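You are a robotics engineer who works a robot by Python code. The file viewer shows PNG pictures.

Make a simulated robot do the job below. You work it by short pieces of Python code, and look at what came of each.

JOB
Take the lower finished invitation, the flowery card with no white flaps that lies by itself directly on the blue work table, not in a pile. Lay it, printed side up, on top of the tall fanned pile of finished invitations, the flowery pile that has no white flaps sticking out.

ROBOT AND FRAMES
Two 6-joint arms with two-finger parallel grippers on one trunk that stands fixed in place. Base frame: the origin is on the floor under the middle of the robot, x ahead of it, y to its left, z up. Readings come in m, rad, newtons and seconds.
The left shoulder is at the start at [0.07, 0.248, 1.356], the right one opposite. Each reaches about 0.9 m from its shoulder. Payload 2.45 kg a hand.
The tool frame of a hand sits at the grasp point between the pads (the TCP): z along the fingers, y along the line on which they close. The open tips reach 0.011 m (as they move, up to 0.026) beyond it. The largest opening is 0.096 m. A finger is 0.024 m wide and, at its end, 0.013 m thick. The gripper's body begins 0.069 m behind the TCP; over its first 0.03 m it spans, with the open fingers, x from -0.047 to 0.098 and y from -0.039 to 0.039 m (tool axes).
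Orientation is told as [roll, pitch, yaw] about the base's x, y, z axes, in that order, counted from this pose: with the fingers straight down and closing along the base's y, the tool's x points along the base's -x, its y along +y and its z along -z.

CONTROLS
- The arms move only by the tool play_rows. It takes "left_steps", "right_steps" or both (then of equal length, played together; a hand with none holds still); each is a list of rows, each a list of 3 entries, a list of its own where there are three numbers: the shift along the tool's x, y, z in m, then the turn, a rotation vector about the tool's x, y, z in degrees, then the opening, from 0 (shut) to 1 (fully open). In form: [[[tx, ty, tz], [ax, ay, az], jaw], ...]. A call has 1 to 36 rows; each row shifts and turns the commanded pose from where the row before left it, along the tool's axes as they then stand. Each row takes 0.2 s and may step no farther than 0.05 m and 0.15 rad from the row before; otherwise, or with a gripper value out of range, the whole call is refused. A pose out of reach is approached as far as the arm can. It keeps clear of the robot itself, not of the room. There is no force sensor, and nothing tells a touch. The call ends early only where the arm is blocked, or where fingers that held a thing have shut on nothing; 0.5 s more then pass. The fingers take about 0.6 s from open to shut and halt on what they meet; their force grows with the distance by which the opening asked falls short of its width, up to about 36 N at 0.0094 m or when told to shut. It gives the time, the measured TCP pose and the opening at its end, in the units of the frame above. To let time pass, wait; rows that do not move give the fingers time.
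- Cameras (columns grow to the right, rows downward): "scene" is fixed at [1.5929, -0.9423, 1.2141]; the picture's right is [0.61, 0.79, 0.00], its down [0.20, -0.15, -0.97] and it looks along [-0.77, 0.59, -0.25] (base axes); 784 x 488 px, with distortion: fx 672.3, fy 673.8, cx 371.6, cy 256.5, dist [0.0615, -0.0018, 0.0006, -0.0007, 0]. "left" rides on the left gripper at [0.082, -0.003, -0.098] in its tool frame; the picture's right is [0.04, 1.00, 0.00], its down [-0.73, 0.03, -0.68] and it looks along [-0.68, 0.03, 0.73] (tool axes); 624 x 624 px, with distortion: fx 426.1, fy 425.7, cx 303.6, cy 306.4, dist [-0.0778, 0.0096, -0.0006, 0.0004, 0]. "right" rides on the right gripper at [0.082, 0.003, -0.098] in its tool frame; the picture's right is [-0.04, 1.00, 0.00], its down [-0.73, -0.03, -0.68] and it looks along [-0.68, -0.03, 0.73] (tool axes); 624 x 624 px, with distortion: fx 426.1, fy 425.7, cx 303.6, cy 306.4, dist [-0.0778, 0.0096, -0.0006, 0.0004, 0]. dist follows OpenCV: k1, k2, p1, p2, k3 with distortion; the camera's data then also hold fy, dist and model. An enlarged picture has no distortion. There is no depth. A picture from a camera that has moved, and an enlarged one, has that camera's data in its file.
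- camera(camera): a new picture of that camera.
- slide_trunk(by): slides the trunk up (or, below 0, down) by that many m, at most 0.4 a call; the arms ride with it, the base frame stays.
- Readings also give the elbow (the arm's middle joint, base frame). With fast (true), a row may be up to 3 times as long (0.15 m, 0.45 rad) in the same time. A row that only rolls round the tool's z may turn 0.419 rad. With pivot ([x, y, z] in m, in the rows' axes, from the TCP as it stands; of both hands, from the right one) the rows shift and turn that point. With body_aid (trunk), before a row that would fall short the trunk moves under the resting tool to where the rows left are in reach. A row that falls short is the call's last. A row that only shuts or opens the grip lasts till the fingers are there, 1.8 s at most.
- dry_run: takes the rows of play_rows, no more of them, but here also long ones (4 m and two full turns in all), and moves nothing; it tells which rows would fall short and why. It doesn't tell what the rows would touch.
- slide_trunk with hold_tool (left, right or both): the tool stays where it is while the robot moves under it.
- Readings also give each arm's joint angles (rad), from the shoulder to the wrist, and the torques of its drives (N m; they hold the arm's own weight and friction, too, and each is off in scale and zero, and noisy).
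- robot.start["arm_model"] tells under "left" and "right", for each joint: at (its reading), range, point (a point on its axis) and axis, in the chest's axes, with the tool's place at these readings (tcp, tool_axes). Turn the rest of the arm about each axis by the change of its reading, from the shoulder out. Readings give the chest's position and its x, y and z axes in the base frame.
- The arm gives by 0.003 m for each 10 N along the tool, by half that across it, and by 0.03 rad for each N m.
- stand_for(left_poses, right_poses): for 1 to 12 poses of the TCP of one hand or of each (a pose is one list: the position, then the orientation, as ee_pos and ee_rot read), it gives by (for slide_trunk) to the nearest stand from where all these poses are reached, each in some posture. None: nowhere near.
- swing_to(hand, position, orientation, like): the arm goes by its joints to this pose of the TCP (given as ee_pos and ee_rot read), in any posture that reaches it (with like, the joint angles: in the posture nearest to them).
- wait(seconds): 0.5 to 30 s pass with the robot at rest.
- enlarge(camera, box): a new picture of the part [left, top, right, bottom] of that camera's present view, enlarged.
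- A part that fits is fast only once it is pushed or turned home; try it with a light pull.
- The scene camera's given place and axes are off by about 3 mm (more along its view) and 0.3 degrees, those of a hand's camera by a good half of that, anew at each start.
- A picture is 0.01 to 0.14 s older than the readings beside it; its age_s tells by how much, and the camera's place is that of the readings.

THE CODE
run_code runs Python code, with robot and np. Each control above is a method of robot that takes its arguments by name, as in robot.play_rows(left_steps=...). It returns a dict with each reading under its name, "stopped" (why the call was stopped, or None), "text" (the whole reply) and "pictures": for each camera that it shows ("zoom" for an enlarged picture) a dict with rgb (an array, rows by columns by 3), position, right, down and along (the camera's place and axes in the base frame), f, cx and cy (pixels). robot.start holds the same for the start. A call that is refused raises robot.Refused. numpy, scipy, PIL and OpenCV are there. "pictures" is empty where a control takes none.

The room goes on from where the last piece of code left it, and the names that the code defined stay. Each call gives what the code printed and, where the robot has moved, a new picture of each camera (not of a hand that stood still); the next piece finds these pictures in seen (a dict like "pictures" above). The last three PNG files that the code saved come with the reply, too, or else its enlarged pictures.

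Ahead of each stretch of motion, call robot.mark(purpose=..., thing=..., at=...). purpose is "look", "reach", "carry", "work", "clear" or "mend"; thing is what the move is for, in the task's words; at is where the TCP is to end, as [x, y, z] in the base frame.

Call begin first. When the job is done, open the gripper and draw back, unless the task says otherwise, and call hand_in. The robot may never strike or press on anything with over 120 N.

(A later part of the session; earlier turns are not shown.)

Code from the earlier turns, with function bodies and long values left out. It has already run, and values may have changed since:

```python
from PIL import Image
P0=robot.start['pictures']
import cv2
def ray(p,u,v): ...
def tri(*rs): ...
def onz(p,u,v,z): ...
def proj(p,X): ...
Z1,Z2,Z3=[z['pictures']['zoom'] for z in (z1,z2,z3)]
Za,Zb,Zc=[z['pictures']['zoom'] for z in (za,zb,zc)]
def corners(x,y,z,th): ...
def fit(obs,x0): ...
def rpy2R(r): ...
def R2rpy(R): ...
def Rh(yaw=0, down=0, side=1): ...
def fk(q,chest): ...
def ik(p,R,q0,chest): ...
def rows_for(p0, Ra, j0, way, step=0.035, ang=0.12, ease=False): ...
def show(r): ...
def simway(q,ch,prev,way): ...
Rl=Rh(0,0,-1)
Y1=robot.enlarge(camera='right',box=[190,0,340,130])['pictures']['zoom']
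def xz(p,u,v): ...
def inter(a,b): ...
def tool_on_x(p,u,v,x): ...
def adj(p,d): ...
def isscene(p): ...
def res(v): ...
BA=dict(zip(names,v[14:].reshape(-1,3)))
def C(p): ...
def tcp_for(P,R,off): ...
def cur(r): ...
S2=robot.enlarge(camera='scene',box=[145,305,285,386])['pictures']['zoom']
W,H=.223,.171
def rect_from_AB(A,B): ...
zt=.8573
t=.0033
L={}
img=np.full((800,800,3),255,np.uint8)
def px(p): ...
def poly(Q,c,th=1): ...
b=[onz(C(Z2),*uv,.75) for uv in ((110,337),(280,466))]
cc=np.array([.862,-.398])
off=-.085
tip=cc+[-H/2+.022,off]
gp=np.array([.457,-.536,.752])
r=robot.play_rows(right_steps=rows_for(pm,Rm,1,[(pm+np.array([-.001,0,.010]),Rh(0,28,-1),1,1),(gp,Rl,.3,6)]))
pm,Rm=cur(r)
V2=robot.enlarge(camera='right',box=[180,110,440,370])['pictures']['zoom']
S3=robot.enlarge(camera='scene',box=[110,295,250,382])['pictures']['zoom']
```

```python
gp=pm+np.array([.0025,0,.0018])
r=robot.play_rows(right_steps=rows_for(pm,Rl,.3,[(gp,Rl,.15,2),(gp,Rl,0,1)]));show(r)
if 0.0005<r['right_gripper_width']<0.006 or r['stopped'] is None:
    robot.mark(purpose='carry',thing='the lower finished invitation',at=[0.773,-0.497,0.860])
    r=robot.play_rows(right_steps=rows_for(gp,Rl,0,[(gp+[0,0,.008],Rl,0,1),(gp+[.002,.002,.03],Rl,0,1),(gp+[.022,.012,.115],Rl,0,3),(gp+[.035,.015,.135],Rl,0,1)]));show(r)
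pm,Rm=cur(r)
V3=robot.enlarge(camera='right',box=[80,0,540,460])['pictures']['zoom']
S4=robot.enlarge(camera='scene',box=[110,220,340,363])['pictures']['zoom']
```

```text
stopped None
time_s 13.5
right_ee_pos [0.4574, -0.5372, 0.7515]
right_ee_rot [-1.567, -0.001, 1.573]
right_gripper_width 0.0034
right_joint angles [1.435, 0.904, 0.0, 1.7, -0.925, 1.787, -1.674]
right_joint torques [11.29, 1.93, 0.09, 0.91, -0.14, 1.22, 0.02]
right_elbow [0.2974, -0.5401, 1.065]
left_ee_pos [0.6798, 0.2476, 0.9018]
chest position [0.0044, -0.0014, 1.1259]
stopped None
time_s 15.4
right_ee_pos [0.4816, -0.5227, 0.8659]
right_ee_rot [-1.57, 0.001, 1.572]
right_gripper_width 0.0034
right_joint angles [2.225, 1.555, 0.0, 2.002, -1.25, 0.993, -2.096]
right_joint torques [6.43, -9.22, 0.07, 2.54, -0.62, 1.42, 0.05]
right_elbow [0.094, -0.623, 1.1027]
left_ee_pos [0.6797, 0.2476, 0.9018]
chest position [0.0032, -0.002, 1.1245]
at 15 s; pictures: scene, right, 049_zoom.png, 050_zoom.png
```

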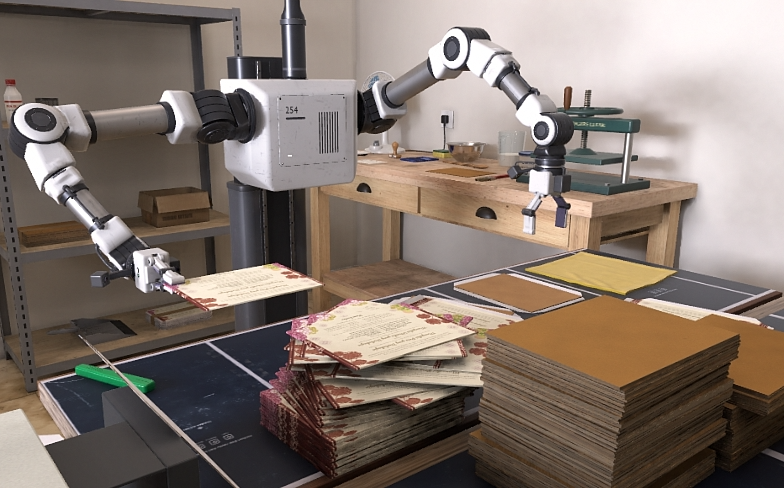

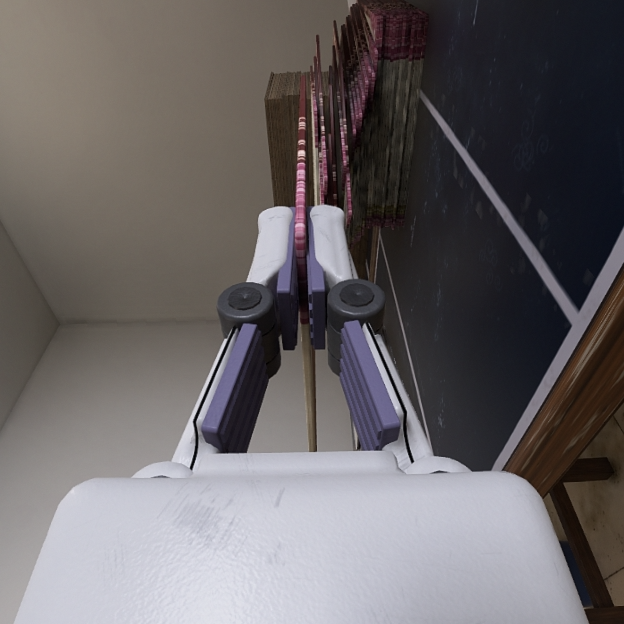

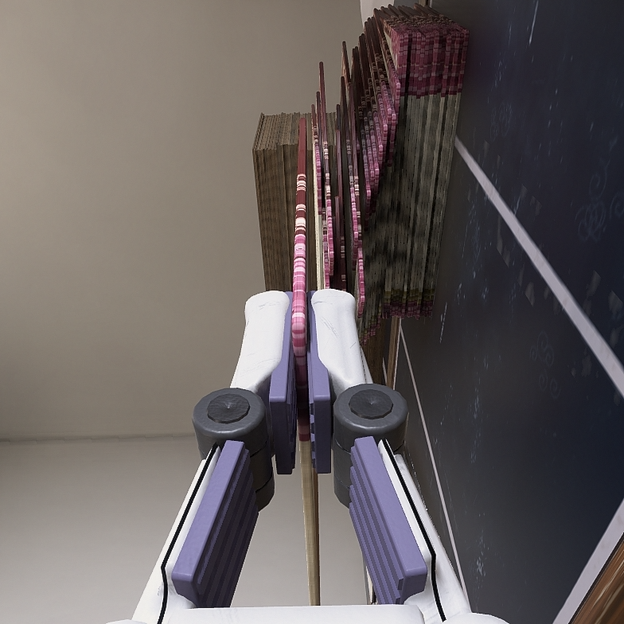

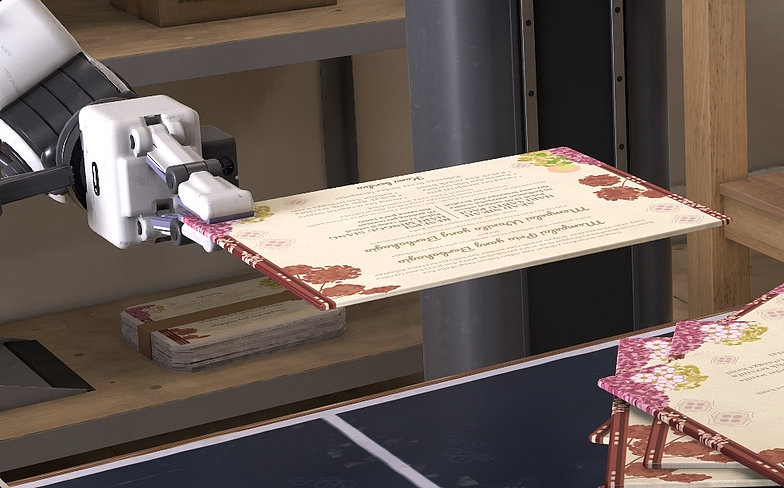

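```python
print(r['text'])
for uv in [(179,219),(331,303),(733,218),(563,147)]: print(onz(C(S4),*uv,pm[2]+.0017))
way=[(np.array([.50,-.515,.878]),Rl,0,1),(np.array([.53,-.51,.888]),Rl,0,1),(np.array([.745,-.499,.885]),Rl,0,6),(np.array([.772,-.498,.874]),Rl,0,2)]
rows=rows_for(pm,Rm,0,way)
print(robot.dry_run(right_steps=rows)['text'])
simway(np.array(r['right_joint angles']),np.array(r['chest position']),(pm,Rm),[(w[0],w[1]) for w in way])
```

```text
time_s: 15.4
left_ee_pos: [0.6797, 0.2476, 0.9018]
left_ee_rot: [0.003, 0.0, 0.0]
left_gripper_width: 0.096
left_joint angles: [2.077, 0.002, 0.0, 1.18, -0.002, -0.895, 0.002]
left_joint torques: [32.84, -1.39, -0.06, -7.73, 0.15, 0.15, -0.04]
left_elbow: [0.4155, 0.2493, 1.2789]
right_ee_pos: [0.4816, -0.5227, 0.8659]
right_ee_rot: [-1.57, 0.001, 1.572]
right_gripper_width: 0.0034
right_joint angles: [2.225, 1.555, 0.0, 2.002, -1.25, 0.993, -2.096]
right_joint torques: [6.43, -9.22, 0.07, 2.54, -0.62, 1.42, 0.05]
right_elbow: [0.094, -0.623, 1.1027]
right hand out of reach, approached as far as the arm can: row 6 (row 6: the arm can't take that pose from this posture; short by 0.023 m and 0.0 rad)
right joints allow a turn about the tool's z of: [5.061, -0.873]
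trunk travel left (down, up): [-0.61, 0.23]
chest position: [0.0032, -0.002, 1.1245]
chest axes: [[1.0, 0.0, -0.0034], [0.0, 1.0, 0.0017], [0.0034, -0.0017, 1.0]]
[ 0.4908 -0.544   0.8676]
[ 0.6576 -0.5377  0.8676]
[ 0.6577 -0.3189  0.8676]
[ 0.4862 -0.3192  0.8676]
every row is in reach
    [ 0.5   -0.515  0.878] [ 2.09  1.31  0.    2.   -1.12  1.2  -2.01] err 0.0 maxstep 0.17 [ 0.17 -0.61  1.15]
    [ 0.53  -0.51   0.888] [ 2.06  1.17  0.    1.97 -1.01  1.26 -1.95] err 0.0 maxstep 0.01 [ 0.21 -0.59  1.17]
    [ 0.745 -0.499  0.885] [ 1.75  0.54  0.    1.31 -0.58  1.16 -1.42] err 0.0 maxstep 0.07 [ 0.39 -0.44  1.15]
    [ 0.772 -0.498  0.874] [ 1.67  0.49  0.    1.16 -0.55  1.1  -1.36] err 0.0 maxstep 0.01 [ 0.4  -0.43  1.13]
at 15 s; pictures: scene
```

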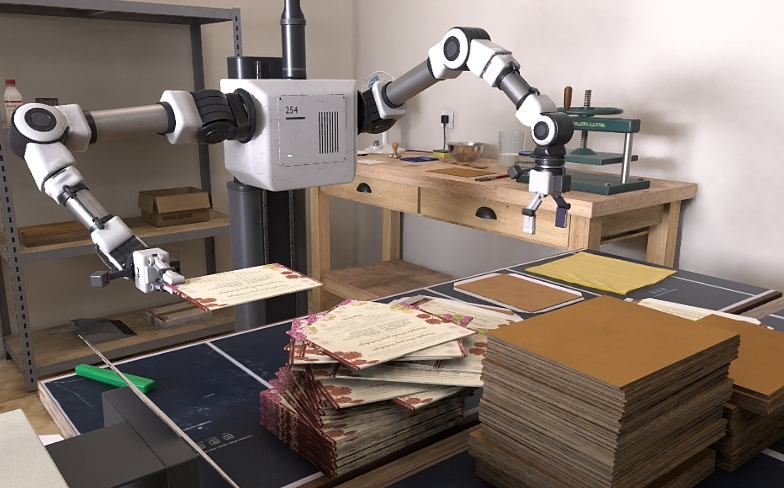

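```python
way=[(np.array([.505,-.517,.874]),Rl,0,1),(np.array([.54,-.512,.883]),Rl,0,1),(np.array([.745,-.499,.885]),Rl,0,6),(np.array([.772,-.498,.875]),Rl,0,2)]
rows=rows_for(pm,Rm,0,way)
t=robot.dry_run(right_steps=rows)['text'];print(t)
if 'every row is in reach' in t:
    robot.mark(purpose='carry',thing='the lower finished invitation',at=[0.773,-0.497,0.860])
    r=robot.play_rows(right_steps=rows);show(r);print([l for l in r['text'].splitlines() if 'reach' in l or 'block' in l])
    pm,Rm=cur(r)
    V4=robot.enlarge(camera='right',box=[200,40,480,320])['pictures']['zoom']
    S5=robot.enlarge(camera='scene',box=[220,280,480,420])['pictures']['zoom']
    V5=robot.enlarge(camera='right',box=[290,170,410,290])['pictures']['zoom']
```

```text
every row is in reach
stopped None
time_s 17.9
right_ee_pos [0.7711, -0.4998, 0.8737]
right_ee_rot [-1.57, 0.001, 1.571]
right_gripper_width 0.0034
right_joint angles [1.7, 0.503, 0.0, 1.194, -0.56, 1.119, -1.374]
right_joint torques [23.8, -0.82, 0.13, -4.47, 0.22, 1.64, 0.0]
right_elbow [0.3992, -0.4268, 1.1358]
left_ee_pos [0.6794, 0.2489, 0.9014]
chest position [0.006, -0.0015, 1.1254]
[]
at 18 s; pictures: scene, right, 056_zoom.png, 057_zoom.png, 058_zoom.png
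```

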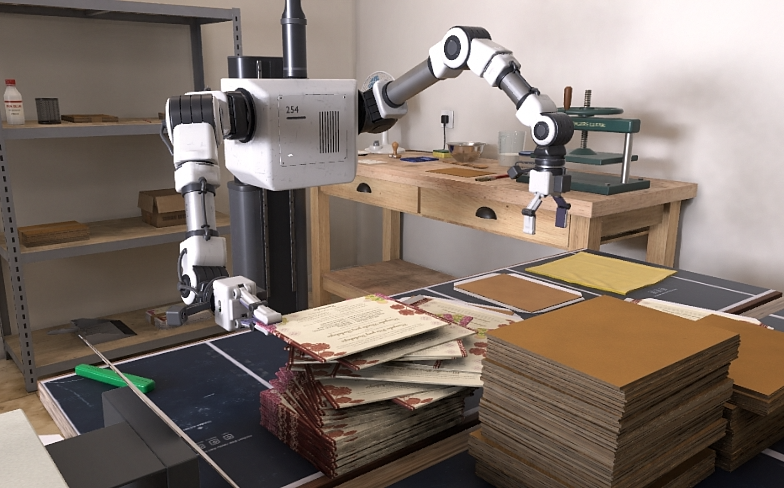

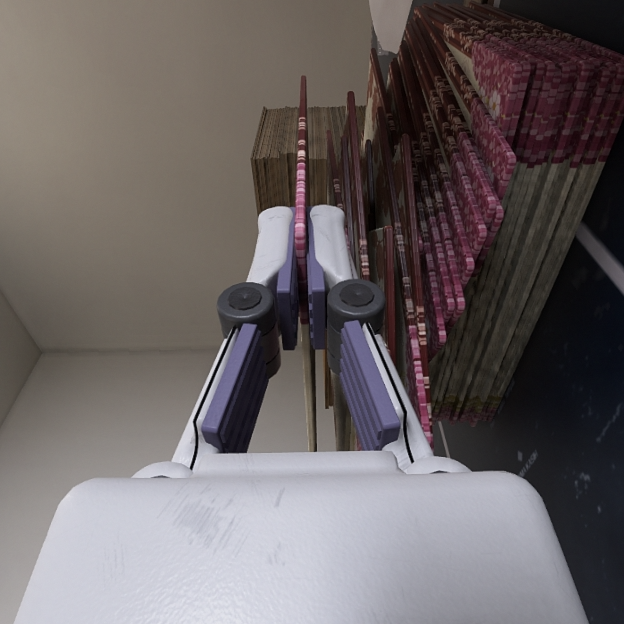

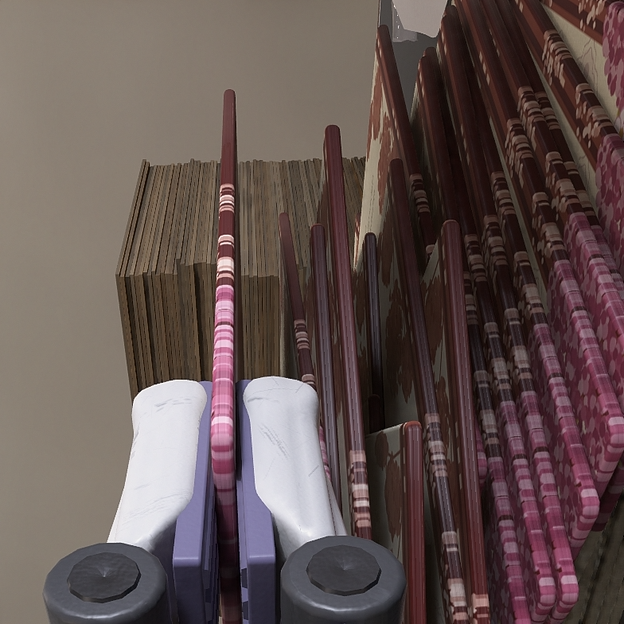

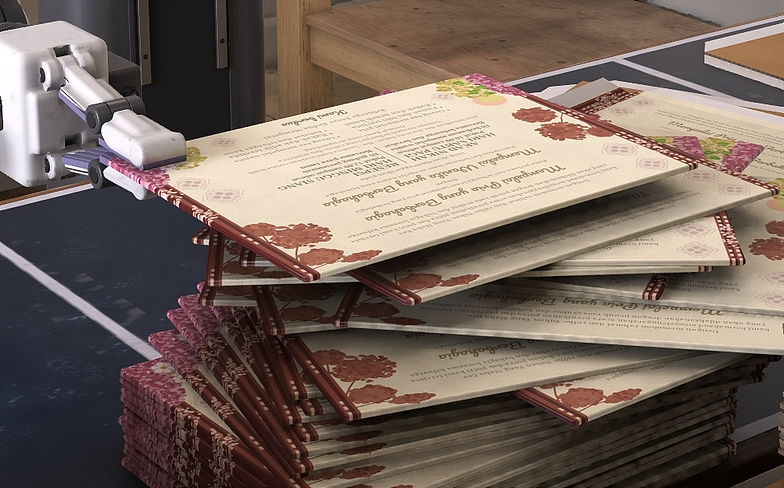

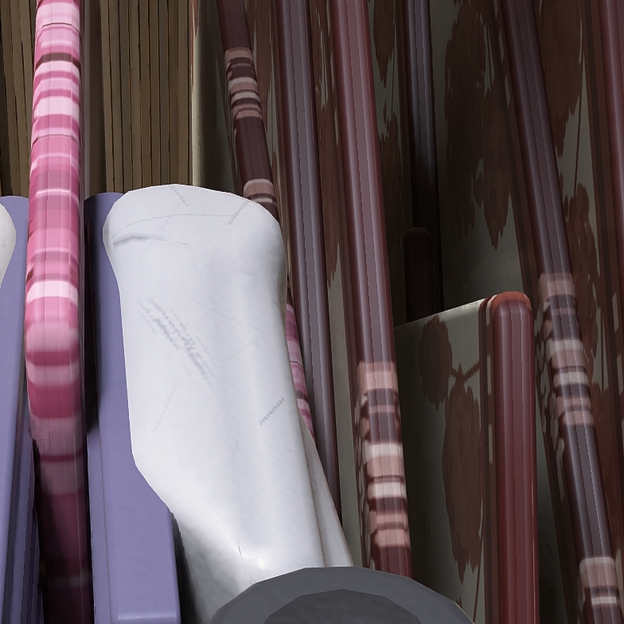

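```python
cV4,cV5,cS5,cZa=C(V4),C(V5),C(S5),C(Za)
print('low corner',tri(ray(cV5,497,294),ray(cZa,90,305)))
print('card3 B',tri(ray(cV4,326,126),ray(cZa,113,376)))
print('card2 B',tri(ray(cV4,312,225),ray(cZa,168,344)))
print('top B',tri(ray(cV4,280,213),ray(cZa,455,405)))
print('other',tri(ray(cV4,443,221),ray(cZa,102,408)))
print('held B',tri(ray(cV4,224,90),ray(cS5,311,276)))
print('held A',tri(ray(cV4,212,440),ray(cS5,108,162)))
print('held', [onz(cS5,*uv,pm[2]+.0017) for uv in [(108,162),(311,276),(699,163),(477,73)]])
# height of the top card's right edge near the fingers, as seen by the hand camera
for uv in [(222,50),(243,183)]:
    o,d=ray(cV5,*uv);print('top edge',o+d*(-.477-o[1])/d[1])
for uv in [(80,50),(80,183),(78,330)]:
    o,d=ray(cV5,*uv);print('held underside',o+d*(-.516-o[1])/d[1])
print('finger back',tool_on_x(cV5,287,250,.009),'knuckle',tool_on_x(cV4,406,575,.013))
```

```text
low corner (array([ 0.8103, -0.4943,  0.8431]), [0.00014224445016914047, 0.00014224445016892937])
card3 B (array([ 0.8768, -0.5256,  0.8529]), [0.0008506810222071102, 0.0008506810222071394])
card2 B (array([ 0.8733, -0.5063,  0.8558]), [0.0006179301278184257, 0.0006179301278184176])
top B (array([ 0.963 , -0.4759,  0.8604]), [0.0005385842255118622, 0.0005385842255119136])
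other (array([ 0.8513, -0.5146,  0.8316]), [0.0008477742683911699, 0.0008477742683911825])
held B (array([ 0.9457, -0.516 ,  0.8757]), [0.00013864182390203818, 0.0001386418239021782])
held A (array([ 0.7731, -0.5164,  0.8754]), [0.0010770426886593924, 0.001077042688659254])
held [array([ 0.7757, -0.5179,  0.8754]), array([ 0.9453, -0.5159,  0.8754]), array([ 0.9456, -0.295 ,  0.8754]), array([ 0.7727, -0.2929,  0.8754])]
top edge [ 0.8868 -0.477   0.8597]
top edge [ 0.8587 -0.477   0.8591]
held underside [ 0.8077 -0.516   0.8735]
held underside [ 0.7898 -0.516   0.8735]
held underside [ 0.7735 -0.516   0.8737]
finger back [0.009  0.0132 0.0221] knuckle [ 0.013   0.0199 -0.0227]
at 18 s; pictures: none, as the robot has not moved
```

```python
gl=pm+np.array([-.0005,.0025,-.0137])
robot.mark(purpose='carry',thing='the lower finished invitation',at=gl.tolist())
r=robot.play_rows(right_steps=rows_for(pm,Rl,0,[(gl+[0,0,.006],Rl,0,1),(gl+[0,0,.002],Rl,0,1),(gl,Rl,0,1)]));show(r)
pm,Rm=cur(r)
V6=robot.enlarge(camera='right',box=[230,60,430,260])['pictures']['zoom']
S6=robot.enlarge(camera='scene',box=[220,280,480,420])['pictures']['zoom']
```

```text
stopped None
time_s 18.9
right_ee_pos [0.7714, -0.4953, 0.8606]
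right_ee_rot [-1.572, 0.001, 1.571]
right_gripper_width 0.0034
right_joint angles [1.663, 0.489, 0.0, 1.171, -0.543, 1.133, -1.368]
right_joint torques [22.93, -1.15, 0.08, -4.22, 0.23, 1.6, -0.01]
right_elbow [0.4015, -0.4234, 1.1261]
left_ee_pos [0.6793, 0.2488, 0.9015]
chest position [0.0058, -0.0015, 1.1255]
at 19 s; pictures: scene, right, 061_zoom.png, 062_zoom.png
```

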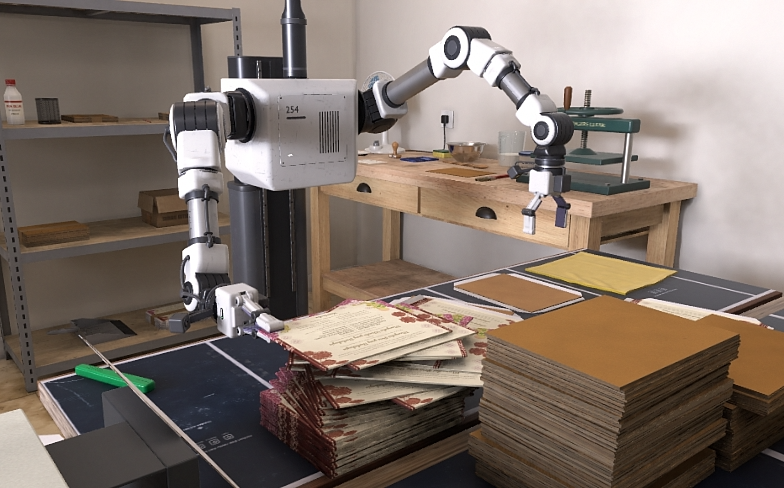

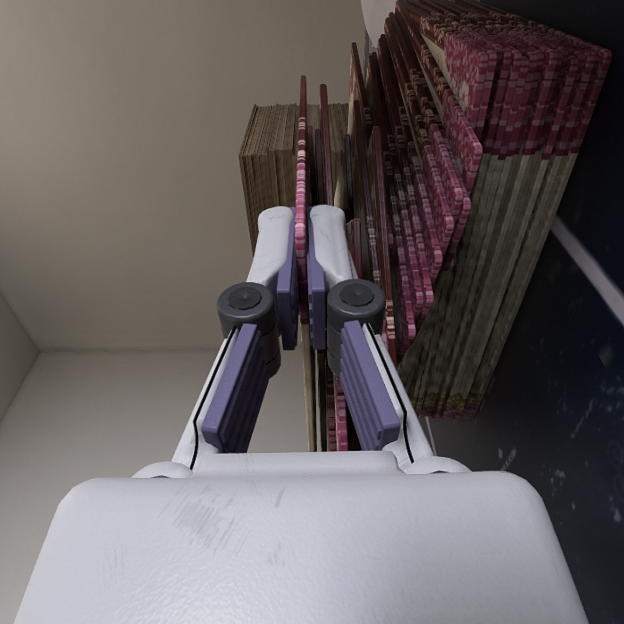

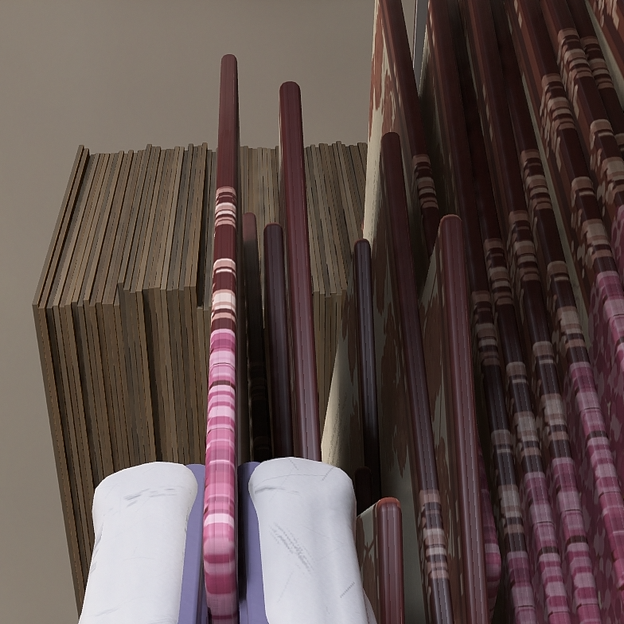

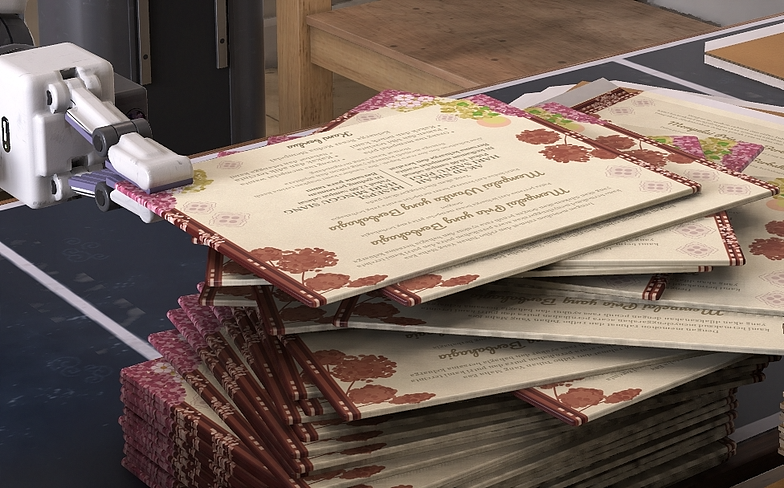

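```python
ge=np.array([.60,-.505,.875])
robot.mark(purpose='clear',thing='the lower finished invitation',at=ge.tolist())
rows=rows_for(pm,Rl,0,[(pm,Rl,.13,1),(pm+[-.008,-.002,0],Rl,.13,1),(pm+[-.05,-.008,0],Rl,.13,2),(pm+[-.085,-.009,.003],Rl,.3,1),(ge,Rl,1,3)])
t=robot.dry_run(right_steps=rows)['text'];print(t)
if 'every row is in reach' in t:
    r=robot.play_rows(right_steps=rows);show(r)
    V7=robot.enlarge(camera='right',box=[220,10,520,310])['pictures']['zoom']
    S7=robot.enlarge(camera='scene',box=[220,280,480,420])['pictures']['zoom']
```

```text
every row is in reach
stopped None
time_s 21.5
right_ee_pos [0.6011, -0.5055, 0.8737]
right_ee_rot [-1.568, -0.006, 1.57]
right_gripper_width 0.0961
right_joint angles [1.913, 0.864, 0.0, 1.796, -0.819, 1.382, -1.74]
right_joint torques [15.87, -4.5, 0.1, -0.83, -0.37, 1.46, -0.02]
right_elbow [0.3091, -0.5367, 1.1768]
left_ee_pos [0.6791, 0.2489, 0.9015]
chest position [0.0045, -0.0013, 1.1266]
at 21 s; pictures: scene, right, 066_zoom.png, 067_zoom.png
```

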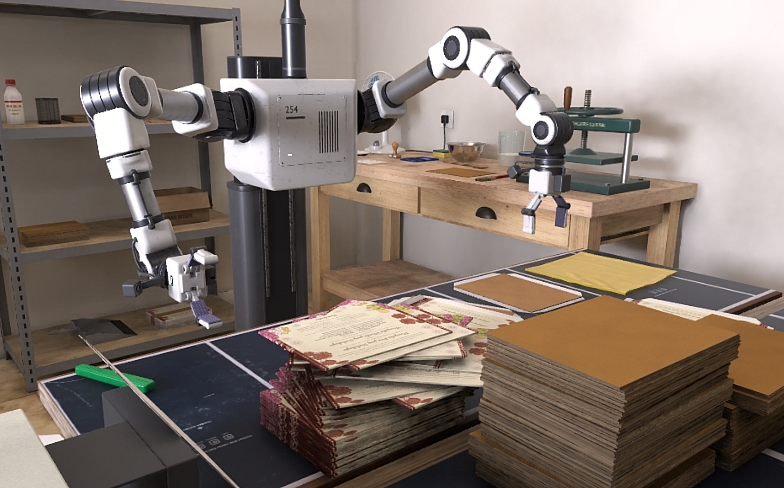

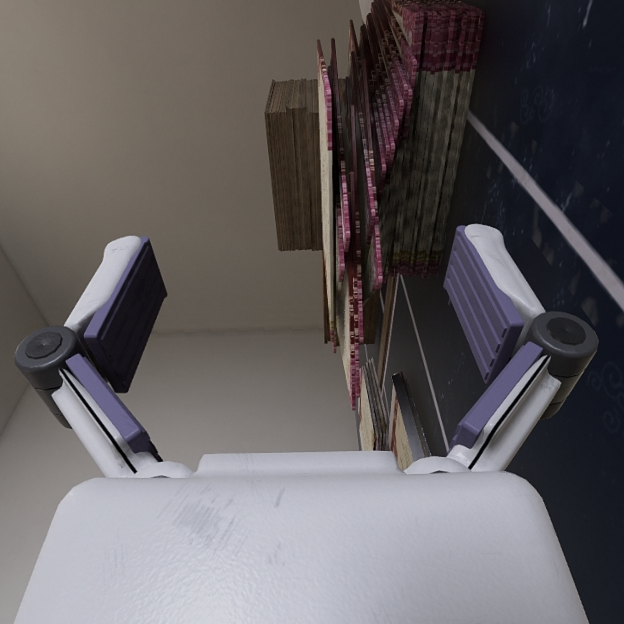

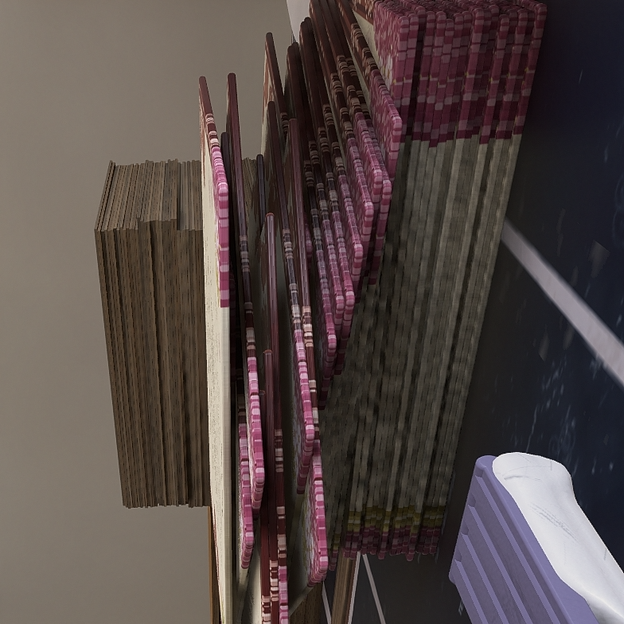

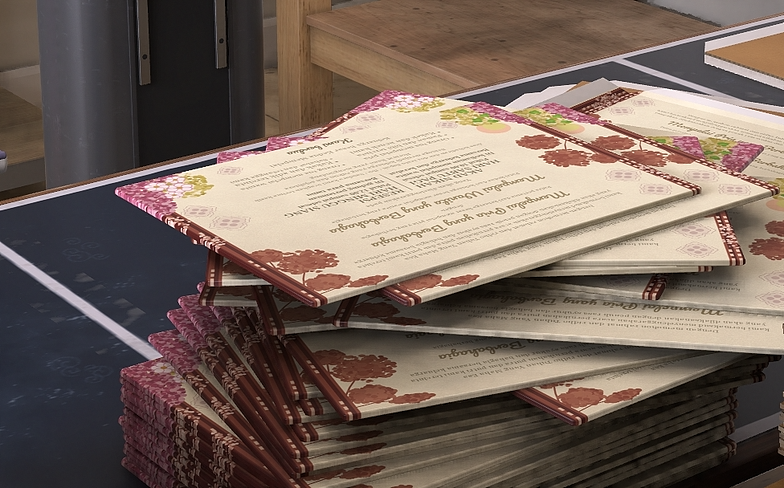

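```python
Q=np.array([onz(C(S7),*uv,.8612) for uv in [(114,189),(318,301),(702,187),(479,101)]]);print(Q,Q.mean(0),'old top centre',L[1].mean(0))
now=robot.camera(camera='scene')['pictures']['scene']['rgb']
d=np.abs(cv2.GaussianBlur(now,(5,5),0).astype(int)-cv2.GaussianBlur(P0['scene']['rgb'],(5,5),0).astype(int)).max(2)
o=now.copy();o[d>30]=[255,0,255];Image.fromarray(o).save('diff.png')
```

```text
[[ 0.7757 -0.5153  0.8612]
 [ 0.9412 -0.5098  0.8612]
 [ 0.9428 -0.2897  0.8612]
 [ 0.7774 -0.2951  0.8612]] [ 0.8593 -0.4025  0.8612] old top centre [ 0.8743 -0.3649]
at 21 s; pictures: diff.png
```

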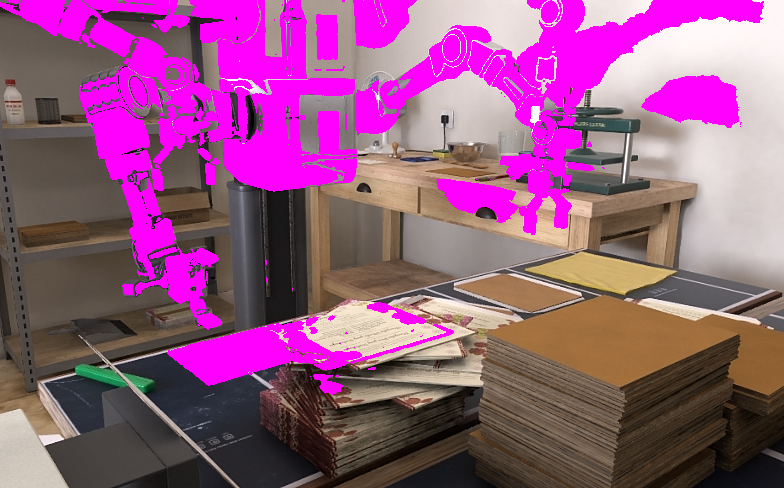

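Request:
hand_in()

```text
Handed in.
```

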